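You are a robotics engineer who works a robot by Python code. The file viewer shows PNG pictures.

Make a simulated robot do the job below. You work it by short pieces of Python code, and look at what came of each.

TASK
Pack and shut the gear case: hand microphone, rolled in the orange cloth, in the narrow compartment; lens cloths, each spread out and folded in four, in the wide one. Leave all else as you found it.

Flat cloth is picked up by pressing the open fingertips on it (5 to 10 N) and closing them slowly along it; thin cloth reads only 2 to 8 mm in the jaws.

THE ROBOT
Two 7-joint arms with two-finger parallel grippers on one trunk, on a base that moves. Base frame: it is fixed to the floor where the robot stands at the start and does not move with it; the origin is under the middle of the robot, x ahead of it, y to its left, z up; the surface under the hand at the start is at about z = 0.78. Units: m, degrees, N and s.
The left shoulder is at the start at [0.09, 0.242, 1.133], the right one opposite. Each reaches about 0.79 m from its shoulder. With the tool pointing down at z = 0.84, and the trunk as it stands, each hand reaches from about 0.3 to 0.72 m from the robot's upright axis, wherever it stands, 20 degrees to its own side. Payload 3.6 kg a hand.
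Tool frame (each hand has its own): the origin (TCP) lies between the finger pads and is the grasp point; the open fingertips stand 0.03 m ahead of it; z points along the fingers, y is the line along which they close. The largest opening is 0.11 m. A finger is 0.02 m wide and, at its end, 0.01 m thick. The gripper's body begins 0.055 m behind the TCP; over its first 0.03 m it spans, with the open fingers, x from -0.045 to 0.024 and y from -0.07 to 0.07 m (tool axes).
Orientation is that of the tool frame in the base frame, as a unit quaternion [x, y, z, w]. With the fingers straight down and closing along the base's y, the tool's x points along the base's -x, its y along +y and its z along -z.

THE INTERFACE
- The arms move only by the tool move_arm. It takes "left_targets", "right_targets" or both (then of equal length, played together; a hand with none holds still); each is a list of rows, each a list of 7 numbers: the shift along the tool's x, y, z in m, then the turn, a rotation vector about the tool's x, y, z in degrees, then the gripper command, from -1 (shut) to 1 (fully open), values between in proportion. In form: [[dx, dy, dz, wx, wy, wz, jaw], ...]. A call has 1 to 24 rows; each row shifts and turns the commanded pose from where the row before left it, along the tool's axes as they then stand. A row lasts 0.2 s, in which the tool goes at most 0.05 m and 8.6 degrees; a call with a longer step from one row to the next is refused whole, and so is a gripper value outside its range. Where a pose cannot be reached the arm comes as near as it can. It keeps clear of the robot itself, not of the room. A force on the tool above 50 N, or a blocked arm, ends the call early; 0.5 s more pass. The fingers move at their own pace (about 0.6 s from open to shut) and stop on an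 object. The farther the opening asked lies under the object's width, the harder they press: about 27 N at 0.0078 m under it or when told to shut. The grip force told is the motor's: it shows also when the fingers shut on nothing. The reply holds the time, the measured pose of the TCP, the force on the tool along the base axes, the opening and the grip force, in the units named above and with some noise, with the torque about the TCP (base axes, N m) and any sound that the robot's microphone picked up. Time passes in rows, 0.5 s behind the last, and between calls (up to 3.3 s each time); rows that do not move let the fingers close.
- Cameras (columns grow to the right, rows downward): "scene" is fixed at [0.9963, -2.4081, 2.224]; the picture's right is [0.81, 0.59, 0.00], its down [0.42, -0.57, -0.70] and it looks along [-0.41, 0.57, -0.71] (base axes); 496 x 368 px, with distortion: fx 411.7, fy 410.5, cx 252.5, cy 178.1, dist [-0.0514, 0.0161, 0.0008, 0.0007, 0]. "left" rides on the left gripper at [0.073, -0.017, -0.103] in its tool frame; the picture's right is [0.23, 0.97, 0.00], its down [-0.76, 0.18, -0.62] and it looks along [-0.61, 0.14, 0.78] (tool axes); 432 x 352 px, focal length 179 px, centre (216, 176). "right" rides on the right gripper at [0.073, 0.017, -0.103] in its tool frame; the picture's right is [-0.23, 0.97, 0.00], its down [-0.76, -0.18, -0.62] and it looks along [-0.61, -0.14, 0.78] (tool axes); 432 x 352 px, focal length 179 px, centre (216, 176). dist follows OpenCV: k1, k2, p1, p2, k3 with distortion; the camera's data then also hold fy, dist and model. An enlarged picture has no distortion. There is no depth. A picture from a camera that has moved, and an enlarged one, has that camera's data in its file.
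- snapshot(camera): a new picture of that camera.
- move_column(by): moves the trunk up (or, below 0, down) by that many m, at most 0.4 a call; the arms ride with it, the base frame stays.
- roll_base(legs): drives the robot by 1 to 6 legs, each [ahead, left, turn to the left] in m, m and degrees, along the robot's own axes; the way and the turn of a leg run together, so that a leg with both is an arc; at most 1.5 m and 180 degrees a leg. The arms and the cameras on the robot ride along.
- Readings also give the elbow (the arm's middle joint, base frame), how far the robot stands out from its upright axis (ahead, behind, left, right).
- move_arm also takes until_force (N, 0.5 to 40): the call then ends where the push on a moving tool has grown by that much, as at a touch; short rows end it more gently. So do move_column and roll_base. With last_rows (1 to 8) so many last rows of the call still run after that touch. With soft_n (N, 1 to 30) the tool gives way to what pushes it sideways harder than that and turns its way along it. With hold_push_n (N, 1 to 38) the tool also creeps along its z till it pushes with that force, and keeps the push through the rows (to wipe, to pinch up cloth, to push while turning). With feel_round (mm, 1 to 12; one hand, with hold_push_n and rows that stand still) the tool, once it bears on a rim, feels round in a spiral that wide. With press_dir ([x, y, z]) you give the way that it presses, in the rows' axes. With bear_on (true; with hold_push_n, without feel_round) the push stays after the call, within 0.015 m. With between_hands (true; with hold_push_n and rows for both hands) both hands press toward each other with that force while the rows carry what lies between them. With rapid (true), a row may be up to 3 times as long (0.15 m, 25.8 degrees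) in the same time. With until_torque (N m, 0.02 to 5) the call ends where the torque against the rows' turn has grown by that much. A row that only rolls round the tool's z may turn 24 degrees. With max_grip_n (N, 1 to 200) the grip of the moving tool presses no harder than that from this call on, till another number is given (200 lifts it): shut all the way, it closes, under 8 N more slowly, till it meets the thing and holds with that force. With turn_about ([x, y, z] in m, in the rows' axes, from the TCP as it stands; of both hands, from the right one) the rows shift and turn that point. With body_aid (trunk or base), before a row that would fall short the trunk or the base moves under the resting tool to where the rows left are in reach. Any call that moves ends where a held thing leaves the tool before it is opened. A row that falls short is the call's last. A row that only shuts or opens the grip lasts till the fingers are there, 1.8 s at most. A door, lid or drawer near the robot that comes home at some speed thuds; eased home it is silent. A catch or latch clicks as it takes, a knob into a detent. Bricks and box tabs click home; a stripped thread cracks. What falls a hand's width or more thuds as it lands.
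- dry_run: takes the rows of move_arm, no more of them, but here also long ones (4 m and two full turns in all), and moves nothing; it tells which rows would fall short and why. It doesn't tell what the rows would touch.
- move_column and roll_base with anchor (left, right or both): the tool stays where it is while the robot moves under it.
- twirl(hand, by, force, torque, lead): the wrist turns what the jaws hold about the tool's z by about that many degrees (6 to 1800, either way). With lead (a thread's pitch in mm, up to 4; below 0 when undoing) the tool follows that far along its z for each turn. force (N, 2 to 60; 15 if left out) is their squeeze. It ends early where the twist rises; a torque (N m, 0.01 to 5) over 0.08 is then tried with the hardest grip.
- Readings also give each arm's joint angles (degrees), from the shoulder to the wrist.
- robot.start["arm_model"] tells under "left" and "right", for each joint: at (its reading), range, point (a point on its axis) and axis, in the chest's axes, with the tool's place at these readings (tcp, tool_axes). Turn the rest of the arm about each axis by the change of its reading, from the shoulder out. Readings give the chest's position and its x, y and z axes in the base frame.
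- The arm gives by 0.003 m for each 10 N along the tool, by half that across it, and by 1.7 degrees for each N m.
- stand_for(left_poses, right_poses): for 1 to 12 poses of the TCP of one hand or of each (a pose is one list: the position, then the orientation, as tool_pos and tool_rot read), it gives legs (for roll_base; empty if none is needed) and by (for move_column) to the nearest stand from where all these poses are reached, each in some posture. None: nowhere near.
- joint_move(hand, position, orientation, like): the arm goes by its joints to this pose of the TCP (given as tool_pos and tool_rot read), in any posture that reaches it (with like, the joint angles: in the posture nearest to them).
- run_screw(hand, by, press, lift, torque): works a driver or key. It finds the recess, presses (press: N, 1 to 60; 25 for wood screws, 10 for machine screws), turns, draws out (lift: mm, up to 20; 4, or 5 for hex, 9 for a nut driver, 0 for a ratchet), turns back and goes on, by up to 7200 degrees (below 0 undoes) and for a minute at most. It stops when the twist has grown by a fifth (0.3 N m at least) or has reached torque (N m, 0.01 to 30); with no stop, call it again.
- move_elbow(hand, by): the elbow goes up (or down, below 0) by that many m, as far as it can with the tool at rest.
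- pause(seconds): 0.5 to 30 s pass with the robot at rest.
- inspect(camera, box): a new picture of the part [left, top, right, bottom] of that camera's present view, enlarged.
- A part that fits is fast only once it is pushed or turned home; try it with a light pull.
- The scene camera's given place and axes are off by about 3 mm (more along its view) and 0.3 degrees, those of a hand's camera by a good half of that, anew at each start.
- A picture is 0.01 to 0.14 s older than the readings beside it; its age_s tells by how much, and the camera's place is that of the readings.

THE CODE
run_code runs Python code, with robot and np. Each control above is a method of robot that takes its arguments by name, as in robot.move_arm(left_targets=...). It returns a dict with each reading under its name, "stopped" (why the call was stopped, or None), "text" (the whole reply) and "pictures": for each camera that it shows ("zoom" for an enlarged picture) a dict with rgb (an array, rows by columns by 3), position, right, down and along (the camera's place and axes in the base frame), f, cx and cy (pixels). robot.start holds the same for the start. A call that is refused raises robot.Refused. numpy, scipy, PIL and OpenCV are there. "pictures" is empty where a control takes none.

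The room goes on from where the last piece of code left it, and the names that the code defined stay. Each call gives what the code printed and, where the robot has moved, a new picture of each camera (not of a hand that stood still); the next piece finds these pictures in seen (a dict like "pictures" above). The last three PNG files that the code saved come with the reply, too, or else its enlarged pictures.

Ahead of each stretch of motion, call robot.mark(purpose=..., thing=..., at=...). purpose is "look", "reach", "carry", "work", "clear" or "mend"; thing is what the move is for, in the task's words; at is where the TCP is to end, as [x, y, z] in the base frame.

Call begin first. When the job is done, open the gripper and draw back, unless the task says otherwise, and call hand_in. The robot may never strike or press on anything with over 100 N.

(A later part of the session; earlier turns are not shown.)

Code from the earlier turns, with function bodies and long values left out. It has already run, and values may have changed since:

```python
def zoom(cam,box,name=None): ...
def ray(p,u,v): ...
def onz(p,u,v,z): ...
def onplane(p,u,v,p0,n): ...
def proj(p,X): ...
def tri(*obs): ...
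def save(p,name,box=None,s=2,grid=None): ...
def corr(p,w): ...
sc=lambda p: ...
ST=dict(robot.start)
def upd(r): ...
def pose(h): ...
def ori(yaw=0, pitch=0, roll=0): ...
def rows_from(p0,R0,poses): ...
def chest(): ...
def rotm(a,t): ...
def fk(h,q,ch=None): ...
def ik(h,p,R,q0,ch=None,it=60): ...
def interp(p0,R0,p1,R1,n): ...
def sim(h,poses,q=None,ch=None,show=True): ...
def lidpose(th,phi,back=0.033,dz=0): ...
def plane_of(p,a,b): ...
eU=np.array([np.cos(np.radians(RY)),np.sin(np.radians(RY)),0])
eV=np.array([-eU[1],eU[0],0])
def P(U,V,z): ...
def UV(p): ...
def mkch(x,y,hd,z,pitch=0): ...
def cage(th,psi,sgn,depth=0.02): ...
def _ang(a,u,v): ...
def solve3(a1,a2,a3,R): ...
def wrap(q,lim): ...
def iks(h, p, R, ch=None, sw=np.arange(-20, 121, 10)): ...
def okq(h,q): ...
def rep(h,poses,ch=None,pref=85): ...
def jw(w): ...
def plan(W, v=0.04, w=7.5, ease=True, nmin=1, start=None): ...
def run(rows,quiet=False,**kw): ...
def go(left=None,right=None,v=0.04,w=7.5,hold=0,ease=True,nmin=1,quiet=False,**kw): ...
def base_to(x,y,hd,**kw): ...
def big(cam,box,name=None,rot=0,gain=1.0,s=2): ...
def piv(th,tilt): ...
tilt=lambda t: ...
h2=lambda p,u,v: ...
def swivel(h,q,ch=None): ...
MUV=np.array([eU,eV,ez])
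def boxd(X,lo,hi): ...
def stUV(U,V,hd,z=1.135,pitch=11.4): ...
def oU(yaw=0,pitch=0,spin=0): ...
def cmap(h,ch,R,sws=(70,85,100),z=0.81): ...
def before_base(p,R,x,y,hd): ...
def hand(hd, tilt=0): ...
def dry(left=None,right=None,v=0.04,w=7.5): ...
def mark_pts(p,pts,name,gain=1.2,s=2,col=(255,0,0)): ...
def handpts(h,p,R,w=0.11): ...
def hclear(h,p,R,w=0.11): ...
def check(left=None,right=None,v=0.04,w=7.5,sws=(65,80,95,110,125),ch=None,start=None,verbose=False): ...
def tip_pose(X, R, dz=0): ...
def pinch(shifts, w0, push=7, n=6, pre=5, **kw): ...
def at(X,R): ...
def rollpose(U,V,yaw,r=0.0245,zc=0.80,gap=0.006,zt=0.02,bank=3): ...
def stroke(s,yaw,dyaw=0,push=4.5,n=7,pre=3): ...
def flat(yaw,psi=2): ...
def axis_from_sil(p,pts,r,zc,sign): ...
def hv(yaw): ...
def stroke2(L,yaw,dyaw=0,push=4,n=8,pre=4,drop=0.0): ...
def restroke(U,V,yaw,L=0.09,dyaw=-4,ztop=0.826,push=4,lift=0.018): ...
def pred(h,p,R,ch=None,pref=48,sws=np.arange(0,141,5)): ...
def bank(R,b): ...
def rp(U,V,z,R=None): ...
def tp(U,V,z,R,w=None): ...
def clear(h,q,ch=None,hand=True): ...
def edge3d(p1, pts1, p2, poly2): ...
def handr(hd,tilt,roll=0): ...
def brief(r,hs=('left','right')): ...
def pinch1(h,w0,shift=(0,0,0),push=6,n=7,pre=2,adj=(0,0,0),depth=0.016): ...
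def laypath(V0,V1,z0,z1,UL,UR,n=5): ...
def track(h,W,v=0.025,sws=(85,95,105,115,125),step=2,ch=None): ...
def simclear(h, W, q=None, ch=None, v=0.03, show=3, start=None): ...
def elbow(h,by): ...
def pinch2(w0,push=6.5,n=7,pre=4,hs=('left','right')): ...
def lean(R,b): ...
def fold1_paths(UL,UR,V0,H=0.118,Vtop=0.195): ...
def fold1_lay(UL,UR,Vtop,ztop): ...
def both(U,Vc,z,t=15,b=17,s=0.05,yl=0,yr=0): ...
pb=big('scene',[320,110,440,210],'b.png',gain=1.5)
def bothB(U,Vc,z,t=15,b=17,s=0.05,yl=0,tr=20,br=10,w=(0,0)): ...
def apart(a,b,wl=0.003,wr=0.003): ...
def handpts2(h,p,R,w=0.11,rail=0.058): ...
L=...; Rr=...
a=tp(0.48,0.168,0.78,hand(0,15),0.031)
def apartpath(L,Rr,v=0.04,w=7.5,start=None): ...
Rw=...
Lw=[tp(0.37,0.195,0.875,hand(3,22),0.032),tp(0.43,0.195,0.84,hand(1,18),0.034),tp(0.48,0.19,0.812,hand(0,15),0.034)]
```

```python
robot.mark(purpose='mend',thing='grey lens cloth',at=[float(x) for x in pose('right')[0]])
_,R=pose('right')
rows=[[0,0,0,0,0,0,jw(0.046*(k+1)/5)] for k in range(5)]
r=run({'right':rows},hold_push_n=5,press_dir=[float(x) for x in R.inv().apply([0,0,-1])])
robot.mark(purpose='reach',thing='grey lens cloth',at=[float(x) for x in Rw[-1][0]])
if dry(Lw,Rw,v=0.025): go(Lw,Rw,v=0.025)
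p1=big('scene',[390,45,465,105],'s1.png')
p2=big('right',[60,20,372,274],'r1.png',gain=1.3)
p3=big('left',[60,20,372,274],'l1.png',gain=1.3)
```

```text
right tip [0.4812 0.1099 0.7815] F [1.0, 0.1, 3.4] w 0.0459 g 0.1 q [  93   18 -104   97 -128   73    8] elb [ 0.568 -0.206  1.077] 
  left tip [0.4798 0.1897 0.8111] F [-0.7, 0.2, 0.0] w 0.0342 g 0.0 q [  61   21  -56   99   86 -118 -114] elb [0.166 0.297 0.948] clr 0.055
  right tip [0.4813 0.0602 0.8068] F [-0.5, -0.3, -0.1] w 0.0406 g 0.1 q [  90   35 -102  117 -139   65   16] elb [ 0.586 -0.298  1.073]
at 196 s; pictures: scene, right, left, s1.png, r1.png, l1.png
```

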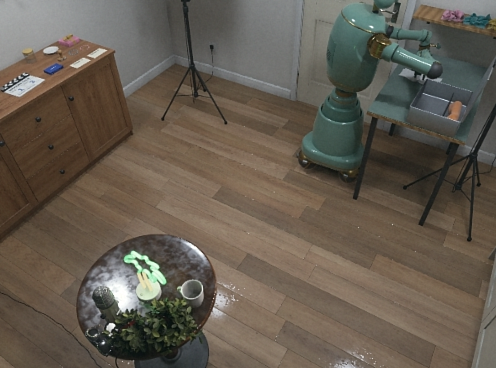

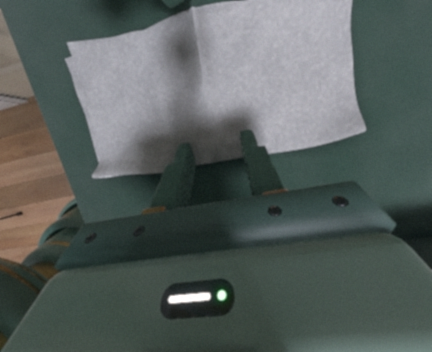

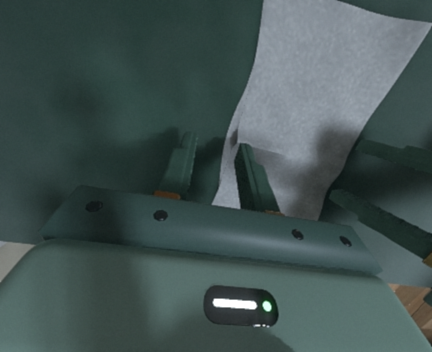

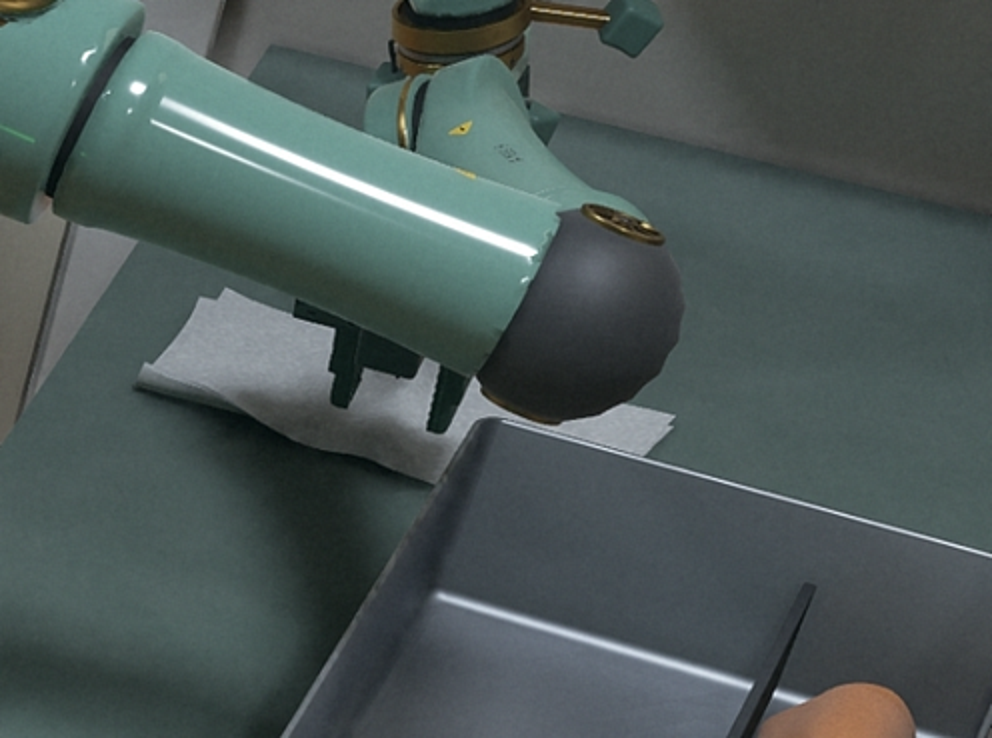

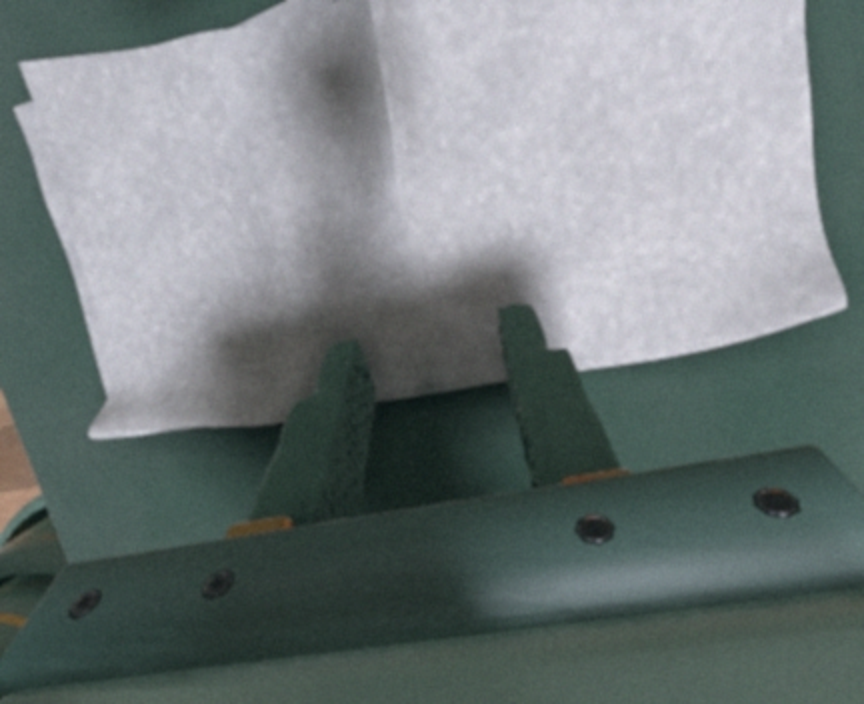

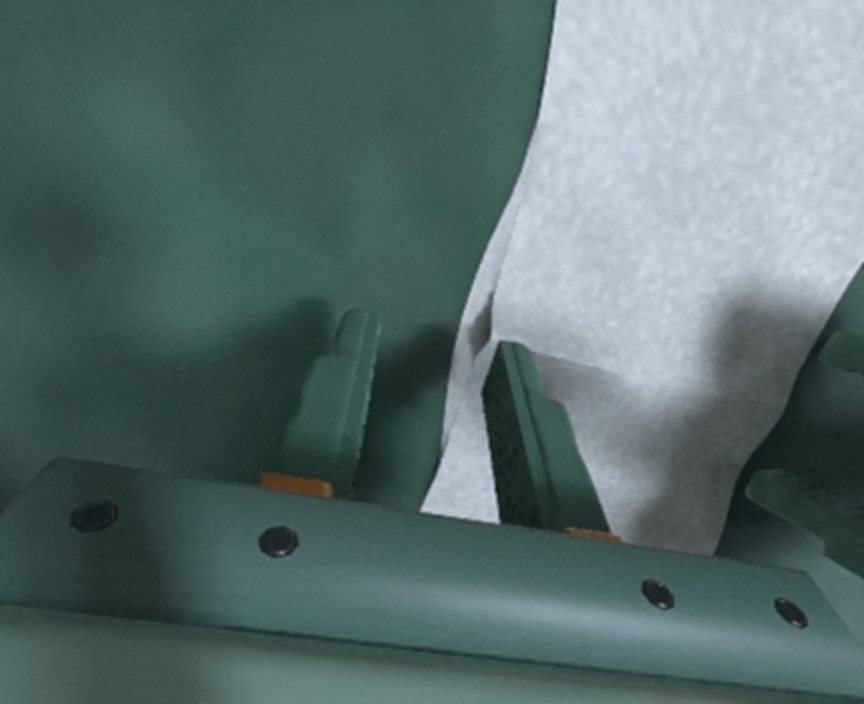

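```python
for n,(u,v,z) in dict(lowL=(14,105,.779),topL=(20,63,.78),spineL=(88,436,.785),spineR=(847,305,.785),spM=(440,392,.787),spM2=(440,392,.78)).items():
    print('right',n,np.round(UV(onz(*h2(p2,u,v),z)),3))
for n,(u,v,z) in dict(lowEdge=(452,350,.778),lowEdge2=(470,285,.778),lowEdge3=(440,460,.778),topEdge=(497,290,.781),topEdge2=(455,410,.78),ridge=(492,337,.788),sp=(765,440,.787),sp2=(795,380,.787)).items():
    print('left',n,np.round(UV(onz(*h2(p3,u,v),z)),3))
for n,(u,v) in dict(lowL=(198,298),topL=(226,288),spineL=(135,383),sp=(380,465),lowR=(674,426),topR=(675,414)).items():
    print('scene',n,np.round(UV(onz(*h2(p1,u,v),0.780)),3))
```

```text
right lowL [0.351 0.173 0.779]
right topL [0.36  0.184 0.78 ]
right spineL [0.34  0.055 0.785]
right spineR [0.611 0.047 0.785]
right spM [0.479 0.045 0.787]
right spM2 [0.478 0.044 0.78 ]
left lowEdge [0.473 0.179 0.778]
left lowEdge2 [0.497 0.178 0.778]
left lowEdge3 [0.427 0.173 0.778]
left topEdge [0.498 0.169 0.781]
left topEdge2 [0.45  0.172 0.78 ]
left ridge [0.483 0.168 0.788]
left sp [0.465 0.048 0.787]
left sp2 [0.491 0.049 0.787]
scene lowL [0.349 0.165 0.78 ]
scene topL [0.36  0.184 0.78 ]
scene spineL [0.346 0.058 0.78 ]
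scene sp [0.485 0.041 0.78 ]
scene lowR [0.613 0.16  0.78 ]
scene topR [0.61  0.172 0.78 ]
at 196 s; pictures: none, as the robot has not moved
```

```python
Rl=handr(0,15,-3)
Lw=[tp(0.477,0.169,0.789,Rl,0.034)];Rw=[tp(0.479,0.064,0.791,hand(90,28),0.040)]
apartpath(Lw,Rw,v=0.015)
robot.mark(purpose='reach',thing='grey lens cloth',at=[float(x) for x in Rw[-1][0]])
if dry(Lw,Rw,v=0.015):
    go(Lw,Rw,v=0.015,quiet=True)
    r=pinch1('right',0.040,push=6.5)
p2=big('right',[60,20,372,274],'r1.png',gain=1.3)
p3=big('left',[120,60,432,314],'l1.png',gain=1.3)
p1=big('scene',[390,45,465,105],'s1.png')
```

```text
apart [0.047 0.044 0.043]
STOPPED: stopped in row 4 (right hand): the force on the tool changed by as much as was asked; the commanded pose now l
  right tip [0.4789 0.0636 0.7842] F [0.2, 0.3, 0.4] w 0.0378 g 0.1 q [  86   35 -102  115 -143   62   18] elb [ 0.582 -0.299  1.054] 
  right tip [0.4777 0.0642 0.7839] F [-1.3, 0.1, 8.0] w 0.0036 g 27.2 q [  86   35 -102  115 -143   62   18] elb [ 0.582 -0.3    1.052]
at 202 s; pictures: scene, right, left, r1.png, l1.png, s1.png
```

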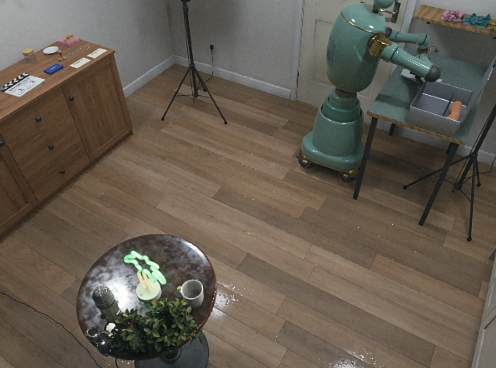

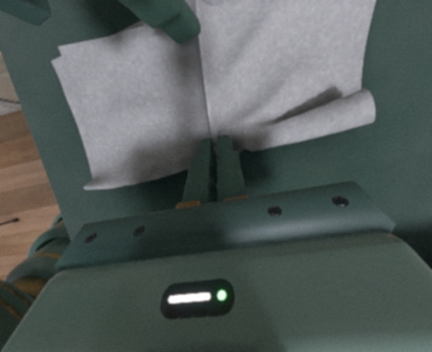

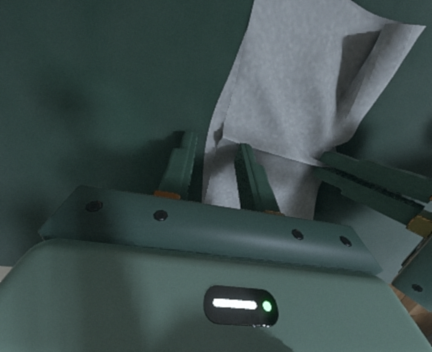

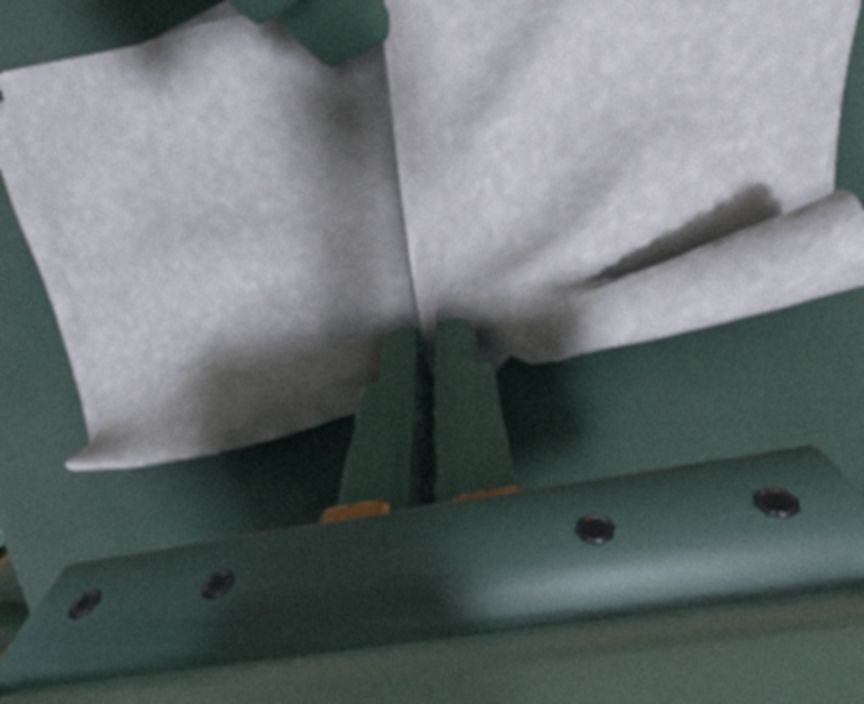

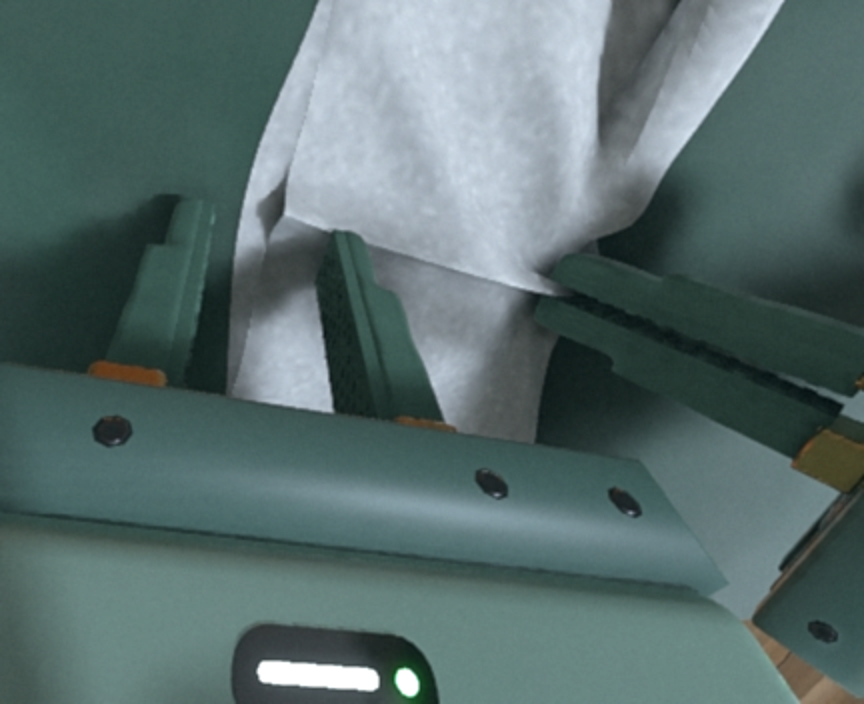

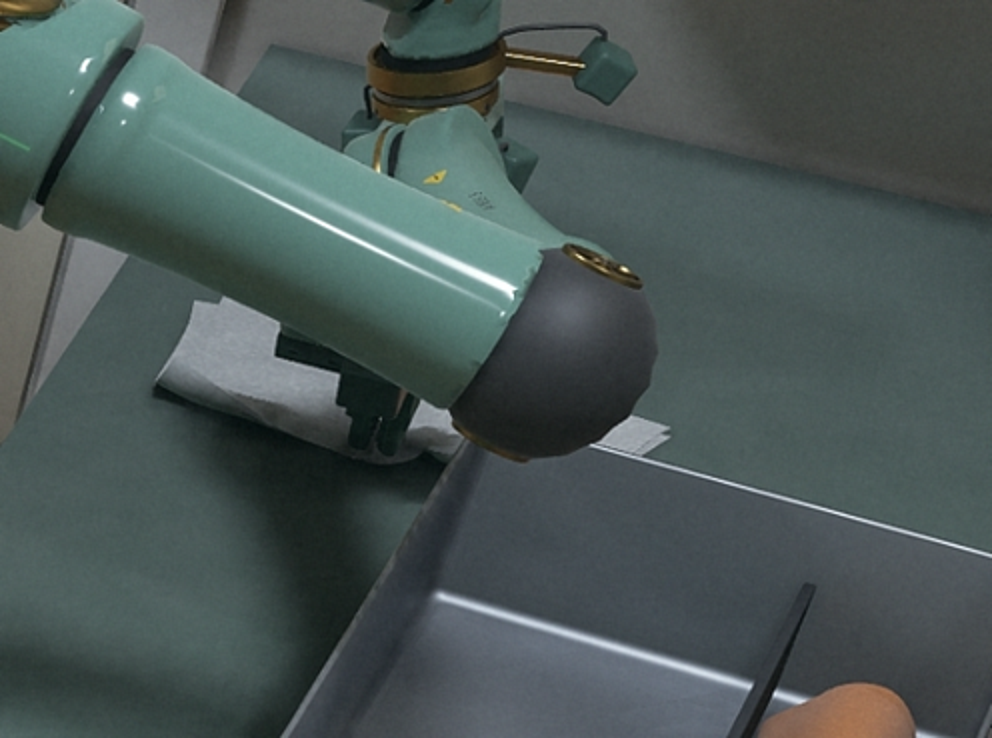

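```python
for n,(u,v,z) in dict(lowEdge=(232,270,.778),lowEdge2=(245,200,.778),lowEdge3=(228,370,.778),topEdge=(288,180,.781),topEdge2=(262,260,.781),ridge=(285,213,.788)).items():
    print('left',n,np.round(UV(onz(*h2(p3,u,v),z)),3))
p,R=pose('left')
for s in(-1,1):
    X=p+R.apply([0,s*0.017,0.03]);print(np.round(UV(X),4),np.round(np.array(proj(p3,X))*2))
```

```text
left lowEdge [0.461 0.177 0.778]
left lowEdge2 [0.485 0.177 0.778]
left lowEdge3 [0.423 0.171 0.778]
left topEdge [0.494 0.166 0.781]
left topEdge2 [0.467 0.168 0.781]
left ridge [0.485 0.166 0.788]
[0.4768 0.1868 0.7883] [212. 226.]
[0.4767 0.1529 0.79  ] [320. 248.]
at 202 s; pictures: none, as the robot has not moved
```

```python
robot.mark(purpose='reach',thing='grey lens cloth',at=[float(x) for x in at(P(0.475,0.153,0.78),Rl)])
r=pinch1('left',0.034,shift=-eV*0.013,push=6,adj=-eV*0.003-eU*0.001)
p2=big('right',[60,0,372,254],'r1.png',gain=1.3)
p3=big('left',[120,20,432,274],'l1.png',gain=1.3)
```

```text
STOPPED: stopped in row 4 (left hand): the force on the tool changed by as much as was asked; the commanded pose now li
  left tip [0.4758 0.1663 0.7794] F [-0.6, -0.5, 2.0] w 0.0342 g 0.0 q [  56   20  -57   98   82 -112 -117] elb [0.158 0.284 0.929] clr 0.083
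  left tip [0.4763 0.1543 0.7807] F [1.8, 0.9, 6.4] w 0.0011 g 27.0 q [  56   19  -58   99   81 -113 -115] elb [0.162 0.28  0.928] clr 0.088
at 206 s; pictures: scene, left, r1.png, l1.png
```

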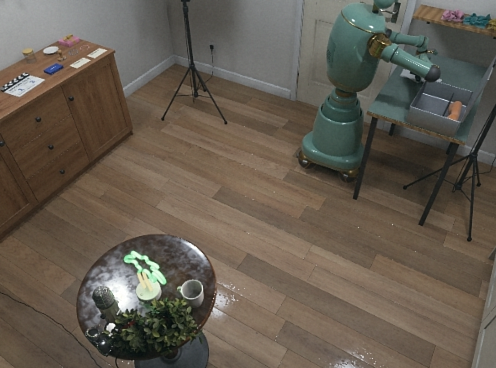

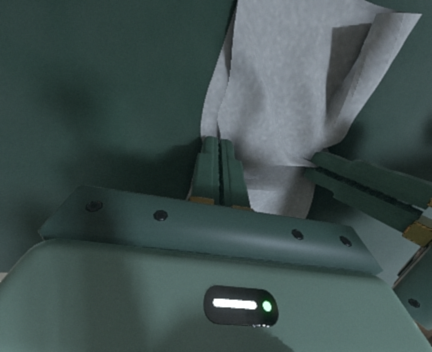

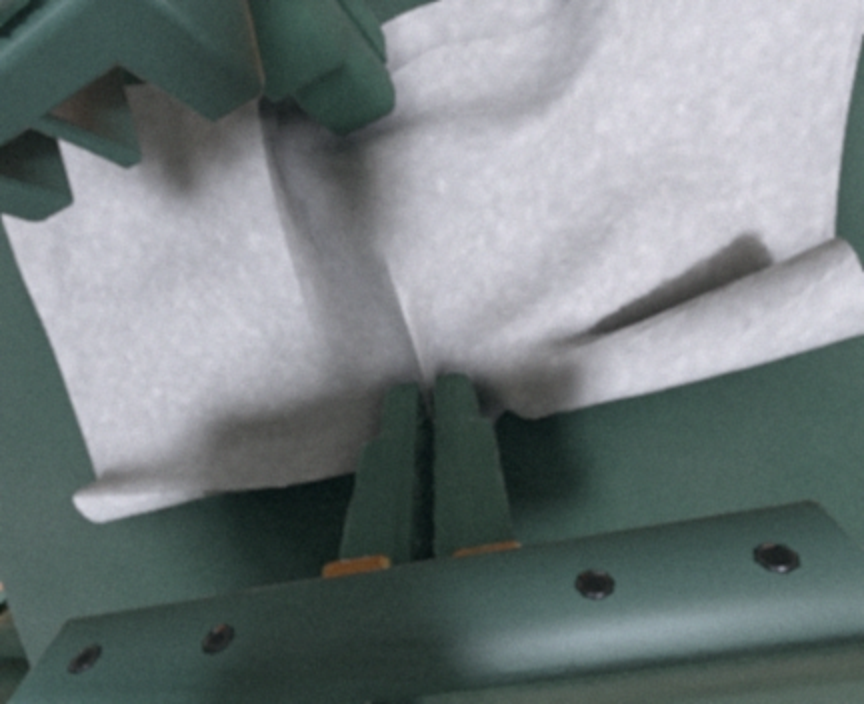

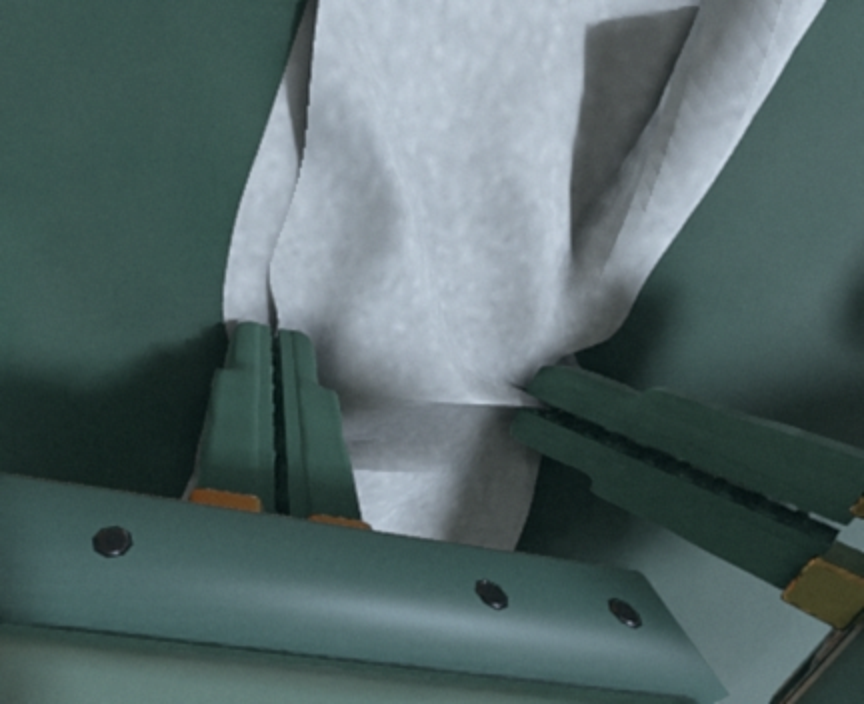

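```python
p3=big('left',[150,80,270,190],'l1.png',gain=1.3)
print(ST['left_torque'],ST["left joints allow a turn about the tool's z of"])
for hd in(-90,-75,-60,-45):
    print(hd);rep('left',[tp(0.478,0.165,0.785,hand(hd,25),0)],None,60)
for st in [(0.07,-0.16,5)]:
    ch=stUV(*st)
    for hd in(-90,-60,-45):
        print(st,hd);rep('left',[tp(U,-0.19,z,hand(hd,22),0) for U,z in[(0.56,1.03),(0.56,0.92),(0.68,0.79)]],ch,60)
```

```text
[0.07, -0.03, 0.01] [50.0, -310.0]
-90
[0.478 0.178 0.812] d=0.514 sw 10..140 @60 q=[  64   16  -54   74  112 -115  141] elbUV=[0.19 0.29 0.96]
-75
[0.475 0.177 0.812] d=0.491 sw 0..140 @65 q=[  64   22  -59   82  107 -103  152] elbUV=[0.17 0.31 0.96]
-60
[0.472 0.176 0.812] d=0.468 sw 0..140 @120 q=[ 102   26 -118   89  122  -48  151] elbUV=[0.2  0.35 1.12]
-45
[0.469 0.174 0.812] d=0.446 sw 135..140 @140 q=[ 114   19 -138   96  121  -26  165] elbUV=[0.22 0.33 1.18]
(0.07, -0.16, 5) -90
[ 0.56  -0.179  1.058] d=0.476 sw 60..115 @70 q=[  84   -1  -46   87  129 -141 -144] elbUV=[0.44 0.09 1.06]
[ 0.56  -0.179  0.948] d=0.464 sw 40..140 @50 q=[  64   -4  -41   90  110 -144 -153] elbUV=[0.4  0.07 0.96]
[ 0.68  -0.179  0.818] d=0.591 sw 15..140 @75 q=[ 80 -10 -67  33 101 -88 147] elbUV=[0.43 0.04 1.03]
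(0.07, -0.16, 5) -60
[ 0.554 -0.18   1.058] d=0.445 sw 65..140 @75 q=[  83    0  -49   96  120 -142 -111] elbUV=[0.44 0.09 1.05]
[ 0.554 -0.18   0.948] d=0.433 sw 40..140 @60 q=[  65    0  -49   99   98 -135 -125] elbUV=[0.4  0.09 0.96]
[ 0.674 -0.18   0.818] d=0.558 sw 60..110 @65 q=[  70   -4  -59   56   78  -89 -171] elbUV=[0.42 0.06 0.98]
(0.07, -0.16, 5) -45
[ 0.552 -0.182  1.058] d=0.436 sw 70..140 @80 q=[  85    0  -52   98  118 -143  -93] elbUV=[0.44 0.09 1.06]
[ 0.552 -0.182  0.948] d=0.424 sw 40..140 @60 q=[  63   -2  -49  102   95 -141 -106] elbUV=[0.4  0.08 0.95]
[ 0.672 -0.182  0.818] d=0.548 sw 15..140 @70 q=[  71   -3  -63   60   74  -88 -150] elbUV=[0.41 0.07 0.98]
at 206 s; pictures: l1.png
```

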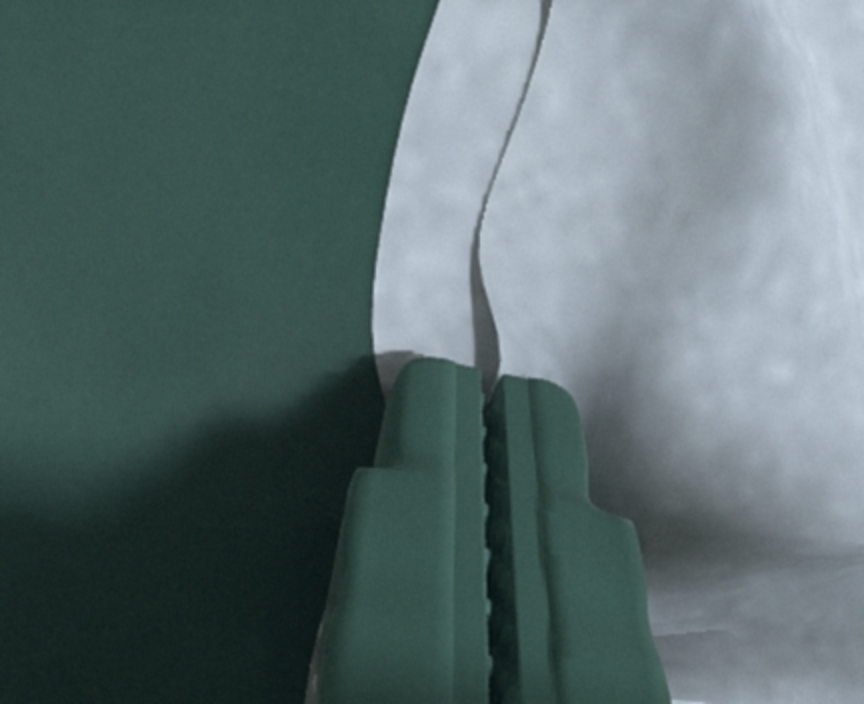

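```python
WALLS=[([0.535,-0.42,0.77],[0.539,-0.073,0.887]),([0.808,-0.42,0.77],[0.815,-0.073,0.887]),([0.535,-0.077,0.77],[0.815,-0.073,0.887]),([0.535,-0.42,0.77],[0.815,-0.416,0.887]),([0.709,-0.42,0.77],[0.716,-0.073,0.846])]
def hpts(h,p,R,w=0.004,rail=0.058):
    s=-1 if h=='left' else 1;g=lambda a,b,n:np.linspace(a,b,n)
    L=[[x,y*(w/2+0.012),z] for x in(-0.01,0.01) for y in(-1,1) for z in(0.03,0,-0.03)]
    L+=[[x,y,z] for x in g(-0.045,0.024,4) for y in g(-rail,rail,7) for z in(-0.055,-0.085)]
    L+=[[x,y,z] for x in g(-0.066,0.03,5) for y in g(-0.028,0.028,3) for z in(-0.075,-0.1,-0.125)]
    L+=[[0.045*np.cos(a),0.045*np.sin(a),z] for a in g(0,2*np.pi,13)[:-1] for z in(-0.11,-0.14,-0.17,-0.2)]
    L+=[[0.073+x,s*0.017+y,-0.103+z] for x in(-0.018,0,0.022) for y in(-0.018,0,0.018) for z in(-0.025,-0.005,0.012)]
    return np.array(p)+R.apply(np.array(L))
from scipy.spatial.distance import cdist
def apart(a,b,wl=0.004,wr=0.004): return cdist(hpts('left',a[0],a[1],wl),hpts('right',b[0],b[1],wr)).min()
def casec(h,a,w=0.004,skip=12):
    X=hpts(h,a[0],a[1],w)[skip:]@MUV.T;return min(boxd(X,*b).min() for b in WALLS)
def Rg(yaw,ln,bk): return bank(lean(hand(yaw,0),ln),bk)
import itertools
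best=[]
LAY=[(0.56,0.915),(0.60,0.875),(0.64,0.835),(0.677,0.797)]
for yl,ll,bl,yr,lr,br in itertools.product((90,70,50),(-4,-9,-14),(0,10,20),(90,70,50),(14,19,24),(0,10)):
    RL,RR=Rg(yl,ll,bl),Rg(yr,lr,br);sep=0.104
    ap=apart(tp(0.6,sep/2,0.8,RL),tp(0.6,-sep/2,0.8,RR))
    if ap<0.02: continue
    sc_=max((min(min(casec('left',tp(U,Vc+sep/2,z,RL)),casec('right',tp(U,Vc-sep/2,z,RR))) for U,z in LAY[2:]),Vc) for Vc in(-0.236,-0.242,-0.248,-0.254))
    best.append((round(sc_[0],3),round(ap,3),sc_[1],yl,ll,bl,yr,lr,br))
best.sort(reverse=True)
for b in best[:8]: print(b)
print()
for b in [b for b in best if b[3]>=70 and b[6]>=70][:8]: print(b)
print()
for b in [b for b in best if b[3]>=90 and b[6]>=90][:5]: print(b)
```

```text
(np.float64(0.022), np.float64(0.025), -0.242, 70, -4, 0, 50, 14, 10)
(np.float64(0.022), np.float64(0.024), -0.242, 50, -4, 0, 50, 14, 10)
(np.float64(0.022), np.float64(0.022), -0.242, 70, -4, 10, 50, 14, 10)
(np.float64(0.022), np.float64(0.021), -0.242, 70, -4, 10, 70, 14, 10)
(np.float64(0.021), np.float64(0.034), -0.236, 70, -4, 0, 50, 19, 10)
(np.float64(0.021), np.float64(0.033), -0.236, 50, -4, 0, 50, 19, 10)
(np.float64(0.021), np.float64(0.027), -0.236, 70, -4, 10, 50, 19, 10)
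(np.float64(0.021), np.float64(0.023), -0.236, 50, -4, 10, 50, 19, 10)

(np.float64(0.022), np.float64(0.021), -0.242, 70, -4, 10, 70, 14, 10)
(np.float64(0.018), np.float64(0.021), -0.236, 70, -4, 0, 70, 14, 0)
(np.float64(0.017), np.float64(0.026), -0.236, 70, -4, 10, 70, 19, 10)
(np.float64(0.017), np.float64(0.022), -0.248, 90, -4, 20, 70, 14, 0)
(np.float64(0.017), np.float64(0.021), -0.236, 70, -4, 10, 90, 19, 0)
(np.float64(0.016), np.float64(0.021), -0.248, 90, -4, 20, 90, 19, 0)
(np.float64(0.015), np.float64(0.023), -0.236, 90, -9, 0, 90, 24, 10)
(np.float64(0.015), np.float64(0.021), -0.236, 70, -9, 0, 90, 24, 10)

(np.float64(0.016), np.float64(0.021), -0.248, 90, -4, 20, 90, 19, 0)
(np.float64(0.015), np.float64(0.023), -0.236, 90, -9, 0, 90, 24, 10)
(np.float64(0.012), np.float64(0.023), -0.254, 90, -9, 20, 90, 19, 0)
(np.float64(0.011), np.float64(0.034), -0.236, 90, -14, 0, 90, 24, 10)
(np.float64(0.011), np.float64(0.021), -0.236, 90, -14, 0, 90, 19, 10)
at 206 s; pictures: none, as the robot has not moved
```

```python
Lw=[tp(0.476,0.156,0.788,handr(0,15,-3),0.022),tp(0.477,0.166,0.802,Rg(30,-9,10),0.036),tp(0.478,0.166,0.802,Rg(62,-13,4),0.04),tp(0.478,0.160,0.792,Rg(90,-13,0),0.04)]
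pr=pose('right');Rs=[(pr[0],pr[1],-1)]*len(Lw)
apartpath(Lw,Rs,v=0.02,w=8.4);q=simclear('left',Lw,show=2);print(dry(Lw,v=0.02,w=8.4))
```

```text
apart [0.031 0.031 0.035 0.037 0.037 0.029 0.028 0.032 0.036 0.033 0.035 0.034 0.035]
   0 [0.47 0.16 0.82] err0.000 sw64 clr81 [  57   19  -57   99   83 -114 -113] [0.16 0.28 0.93]
   2 [0.47 0.17 0.83] err0.000 sw63 clr66 [  59   19  -55   97   90 -117 -100] [0.17 0.29 0.94]
   4 [0.47 0.17 0.83] err0.000 sw62 clr57 [  60   19  -54   94   94 -117  -88] [0.17 0.29 0.95]
   6 [0.47 0.17 0.83] err0.000 sw63 clr53 [  62   18  -55   90   98 -118  -74] [0.18 0.29 0.95]
   8 [0.48 0.17 0.83] err0.000 sw63 clr48 [  64   17  -56   87  102 -119  -60] [0.19 0.29 0.96]
   10 [0.48 0.17 0.83] err0.000 sw65 clr47 [  66   17  -58   84  104 -119  -46] [0.19 0.29 0.97]
   12 [0.48 0.17 0.82] err0.000 sw67 clr50 [  67   16  -60   82  106 -118  -32] [0.2  0.29 0.97]
   13 [0.48 0.17 0.82] err0.000 sw68 clr51 [  67   16  -61   81  106 -118  -28] [0.2  0.29 0.97]
left min clearance 47 mm max err 0.000 end swivel 68
True
at 206 s; pictures: scene
```

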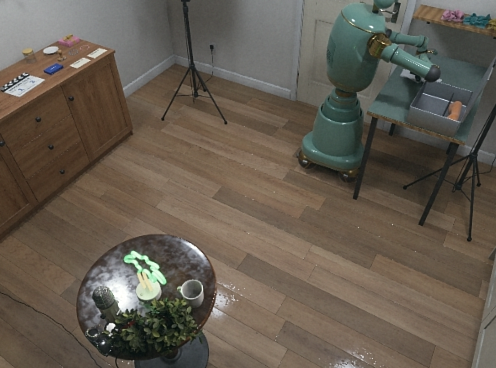

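```python
robot.mark(purpose='mend',thing='grey lens cloth',at=[float(x) for x in Lw[-1][0]])
rows,_=plan({'left':Lw},0.02,8.4)
rows['left']=[[0,0,0,0,0,0,jw(0.012)]]+[r[:6]+[max(r[6],jw(0.016))] for r in rows['left']]
r=run(rows)
p2=big('right',[100,0,340,195],'r1.png',gain=1.3)
p3=big('left',[60,20,372,274],'l1.png',gain=1.3)
p1=big('scene',[390,45,465,105],'s1.png')
```

```text
left tip [0.4773 0.1598 0.7887] F [0.0, 0.1, 0.3] w 0.0398 g 0.1 q [  68   16  -62   81  106 -116  -29] elb [0.2   0.288 0.972] clr 0.050
at 214 s; pictures: scene, left, r1.png, l1.png, s1.png
```

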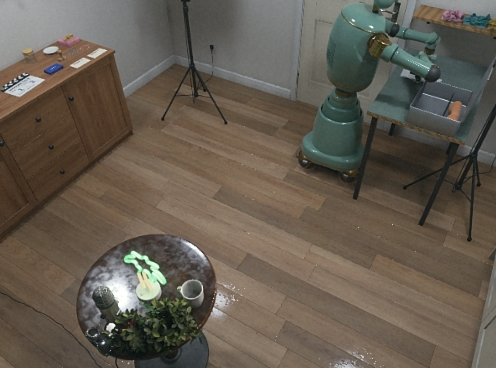

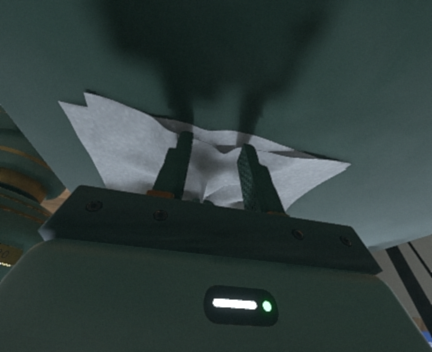

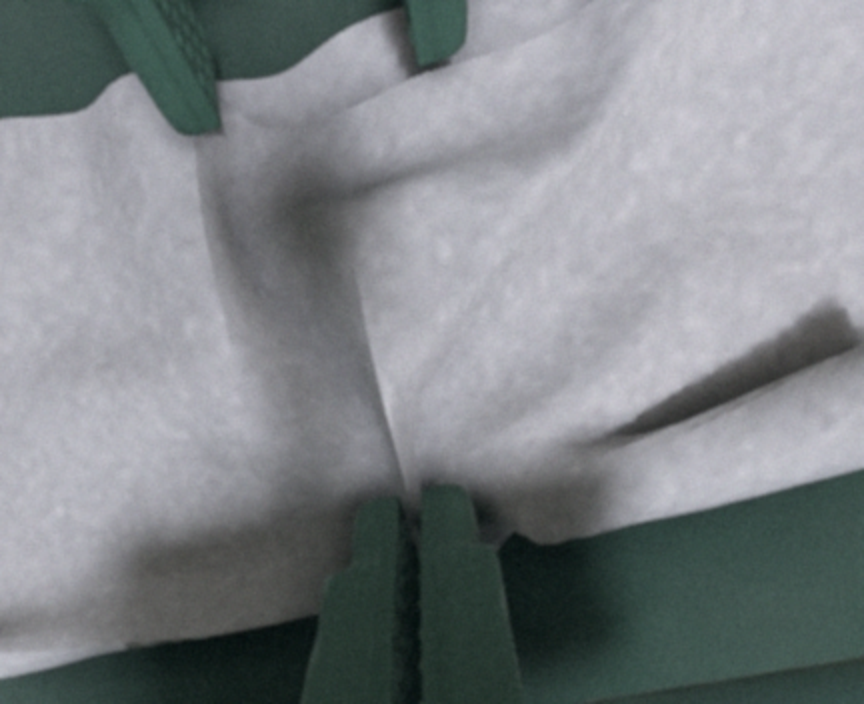

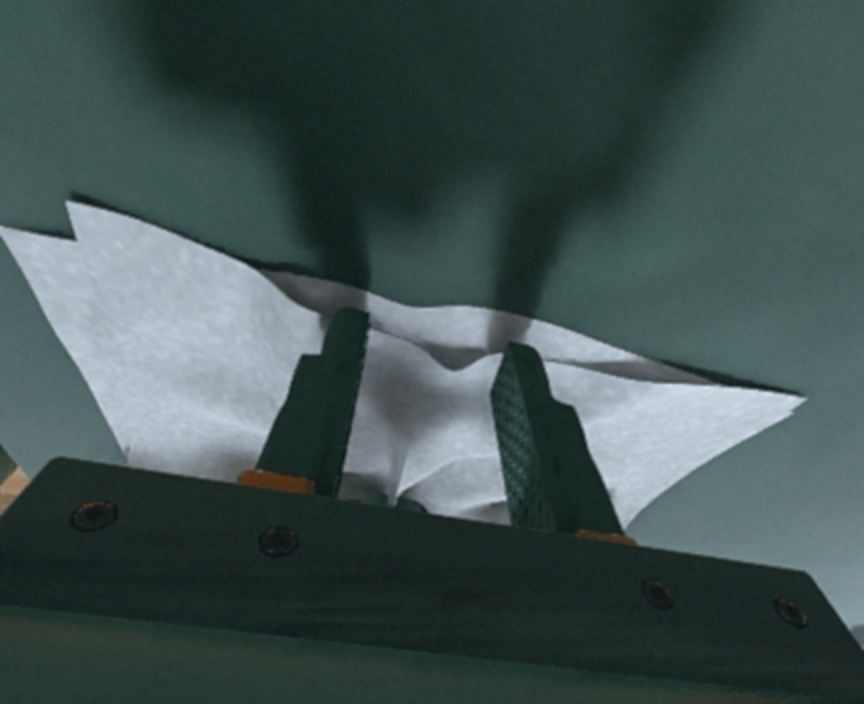

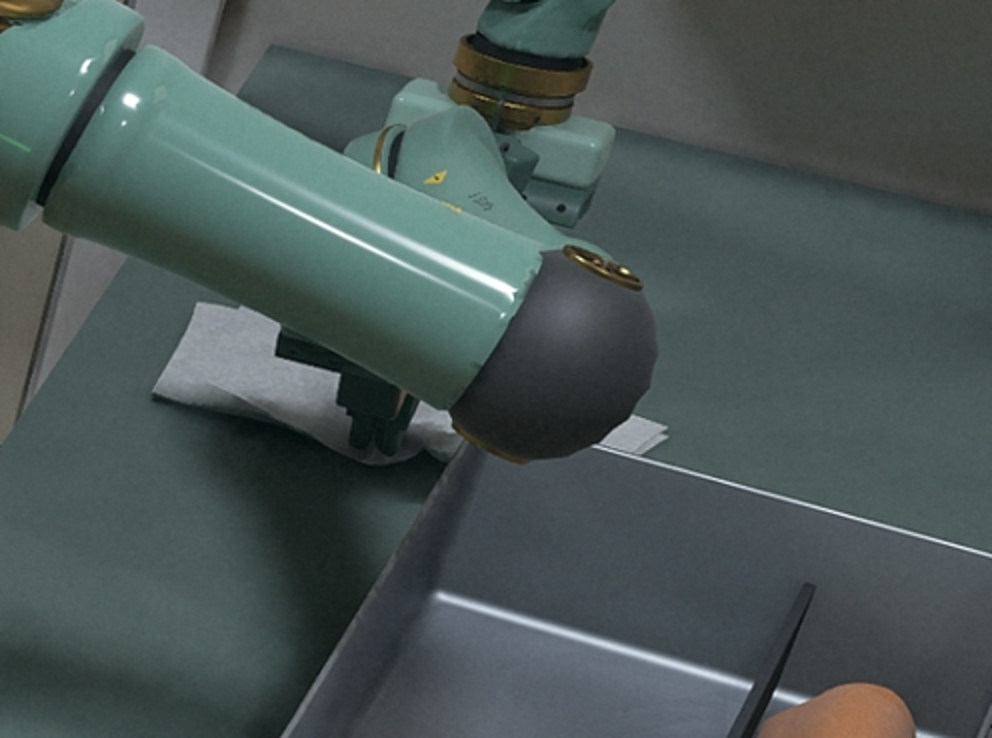

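```python
p3=big('left',[130,100,290,200],'l1.png',gain=1.3)
p,R=pose('left');M=[]
for s in(-1,1):
    X=p+R.apply([0.009,s*0.024,0.03]);Y=X.copy();Y[2]=0.778;print(np.round(UV(X),4),np.round(np.array(proj(p3,X))*2),np.round(np.array(proj(p3,Y))*2),np.round(np.array(proj(p3,Y+eV*0.005))*2),np.round(np.array(proj(p3,Y-eV*0.005))*2))
```

```text
[0.4533 0.1686 0.7866] [323. 246.] [331. 211.] [334. 184.] [327. 238.]
[0.5013 0.1684 0.7866] [631. 313.] [628. 277.] [639. 252.] [617. 300.]
at 214 s; pictures: l1.png
```

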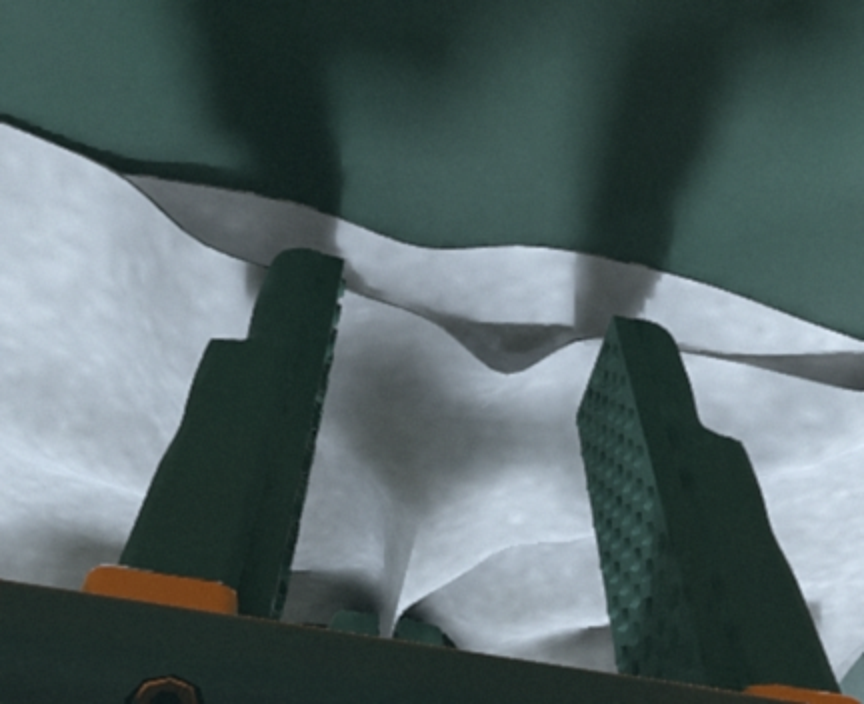

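```python
robot.mark(purpose='reach',thing='grey lens cloth',at=[float(x) for x in at(P(0.478,0.154,0.78),pose('left')[1])])
r=pinch1('left',0.040,push=6.5,adj=-eV*0.0055)
p2=big('right',[100,0,340,195],'r1.png',gain=1.3)
p3=big('left',[100,70,330,230],'l1.png',gain=1.3)
```

```text
STOPPED: stopped in row 4 (left hand): the force on the tool changed by as much as was asked; the commanded pose now li
  left tip [0.4778 0.1539 0.7794] F [-0.2, -0.1, 1.0] w 0.0398 g 0.0 q [  67   16  -62   81  105 -115  -30] elb [0.201 0.284 0.967] clr 0.058
  left tip [0.4776 0.1538 0.7792] F [0.9, 0.2, 7.9] w 0.002 g 26.6 q [  67   16  -62   81  104 -115  -30] elb [0.2   0.284 0.966] clr 0.058
at 220 s; pictures: scene, left, r1.png, l1.png
```

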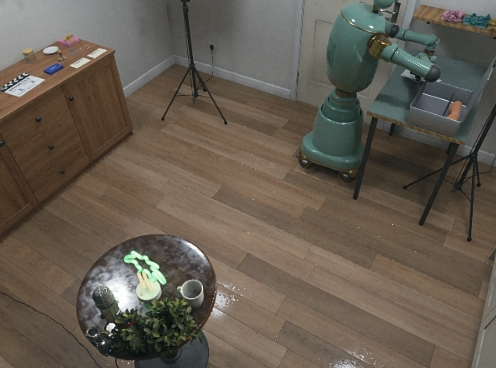

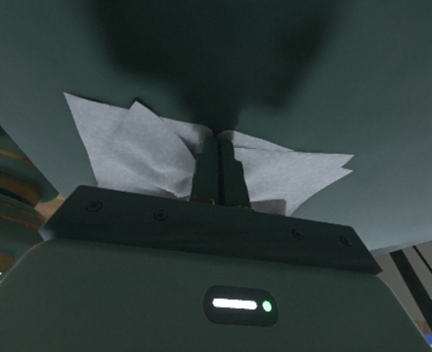

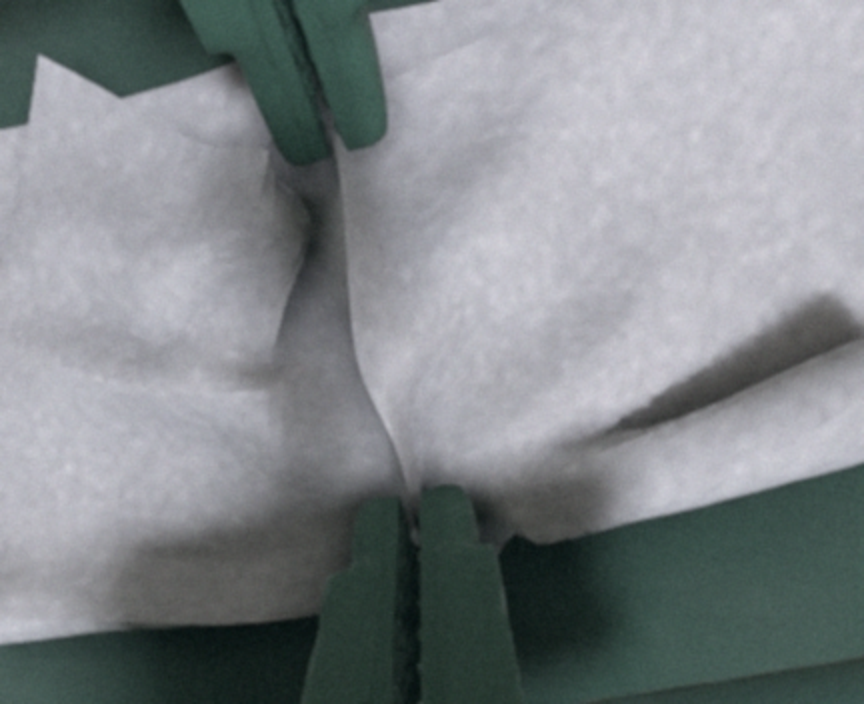

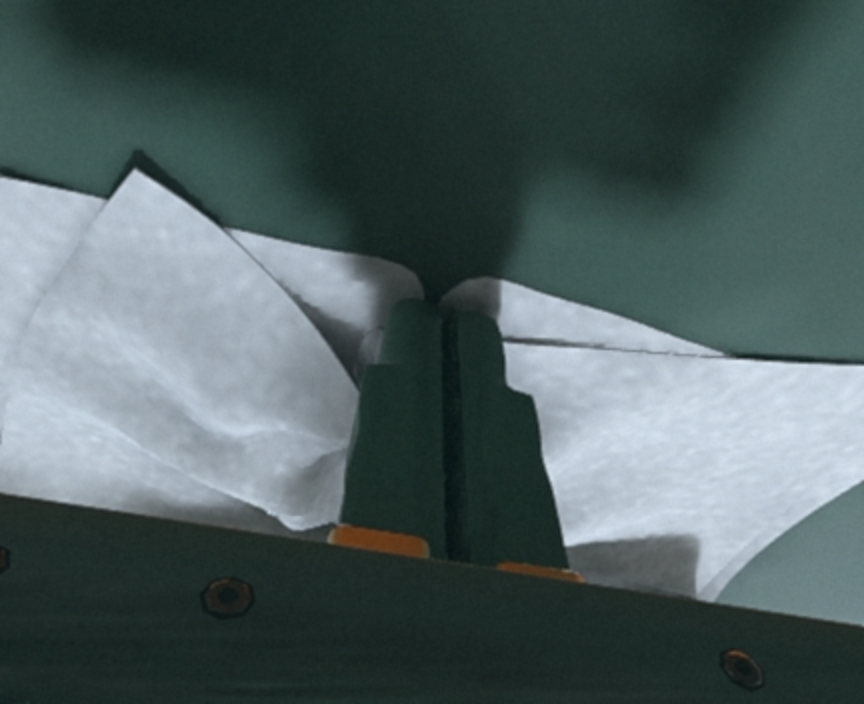

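```python
best=[]
for yl,ll,bl,yr,lr,br in itertools.product((90,70,55),(-5,-9,-13),(0,10),(90,70,55),(16,20,24),(0,10)):
    RL,RR=Rg(yl,ll,bl),Rg(yr,lr,br);sep=0.093
    ap=apart(tp(0.6,sep/2,0.8,RL),tp(0.6,-sep/2,0.8,RR))
    if ap<0.024: continue
    sc_=max((min(min(casec('left',tp(U,Vc+sep/2,z,RL)),casec('right',tp(U,Vc-sep/2,z,RR))) for U,z in LAY[1:]),Vc) for Vc in(-0.236,-0.240,-0.244,-0.248))
    best.append((float(round(sc_[0],3)),float(round(ap,3)),sc_[1],yl,ll,bl,yr,lr,br))
best.sort(reverse=True)
for b in best[:6]: print(b)
print()
for b in [b for b in best if b[3]>=70 and b[6]>=70][:6]: print(b)
print()
for b in [b for b in best if b[3]>=90 and b[6]>=90][:4]: print(b)
```

```text
(0.02, 0.026, -0.236, 70, -5, 10, 55, 20, 10)
(0.02, 0.026, -0.236, 55, -5, 10, 55, 20, 10)
(0.02, 0.026, -0.236, 55, -5, 0, 55, 20, 10)
(0.019, 0.027, -0.248, 55, -9, 10, 55, 16, 10)
(0.017, 0.032, -0.24, 55, -9, 10, 55, 20, 10)
(0.017, 0.027, -0.248, 55, -9, 0, 55, 16, 0)

(0.01, 0.03, -0.24, 70, -9, 10, 70, 24, 10)
(0.01, 0.029, -0.244, 90, -9, 10, 70, 20, 0)
(0.01, 0.028, -0.24, 70, -5, 10, 70, 24, 10)
(0.01, 0.024, -0.236, 70, -5, 10, 90, 24, 0)
(0.009, 0.034, -0.236, 70, -13, 10, 70, 24, 10)
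(0.009, 0.026, -0.236, 70, -13, 10, 90, 24, 0)
at 220 s; pictures: none, as the robot has not moved
```

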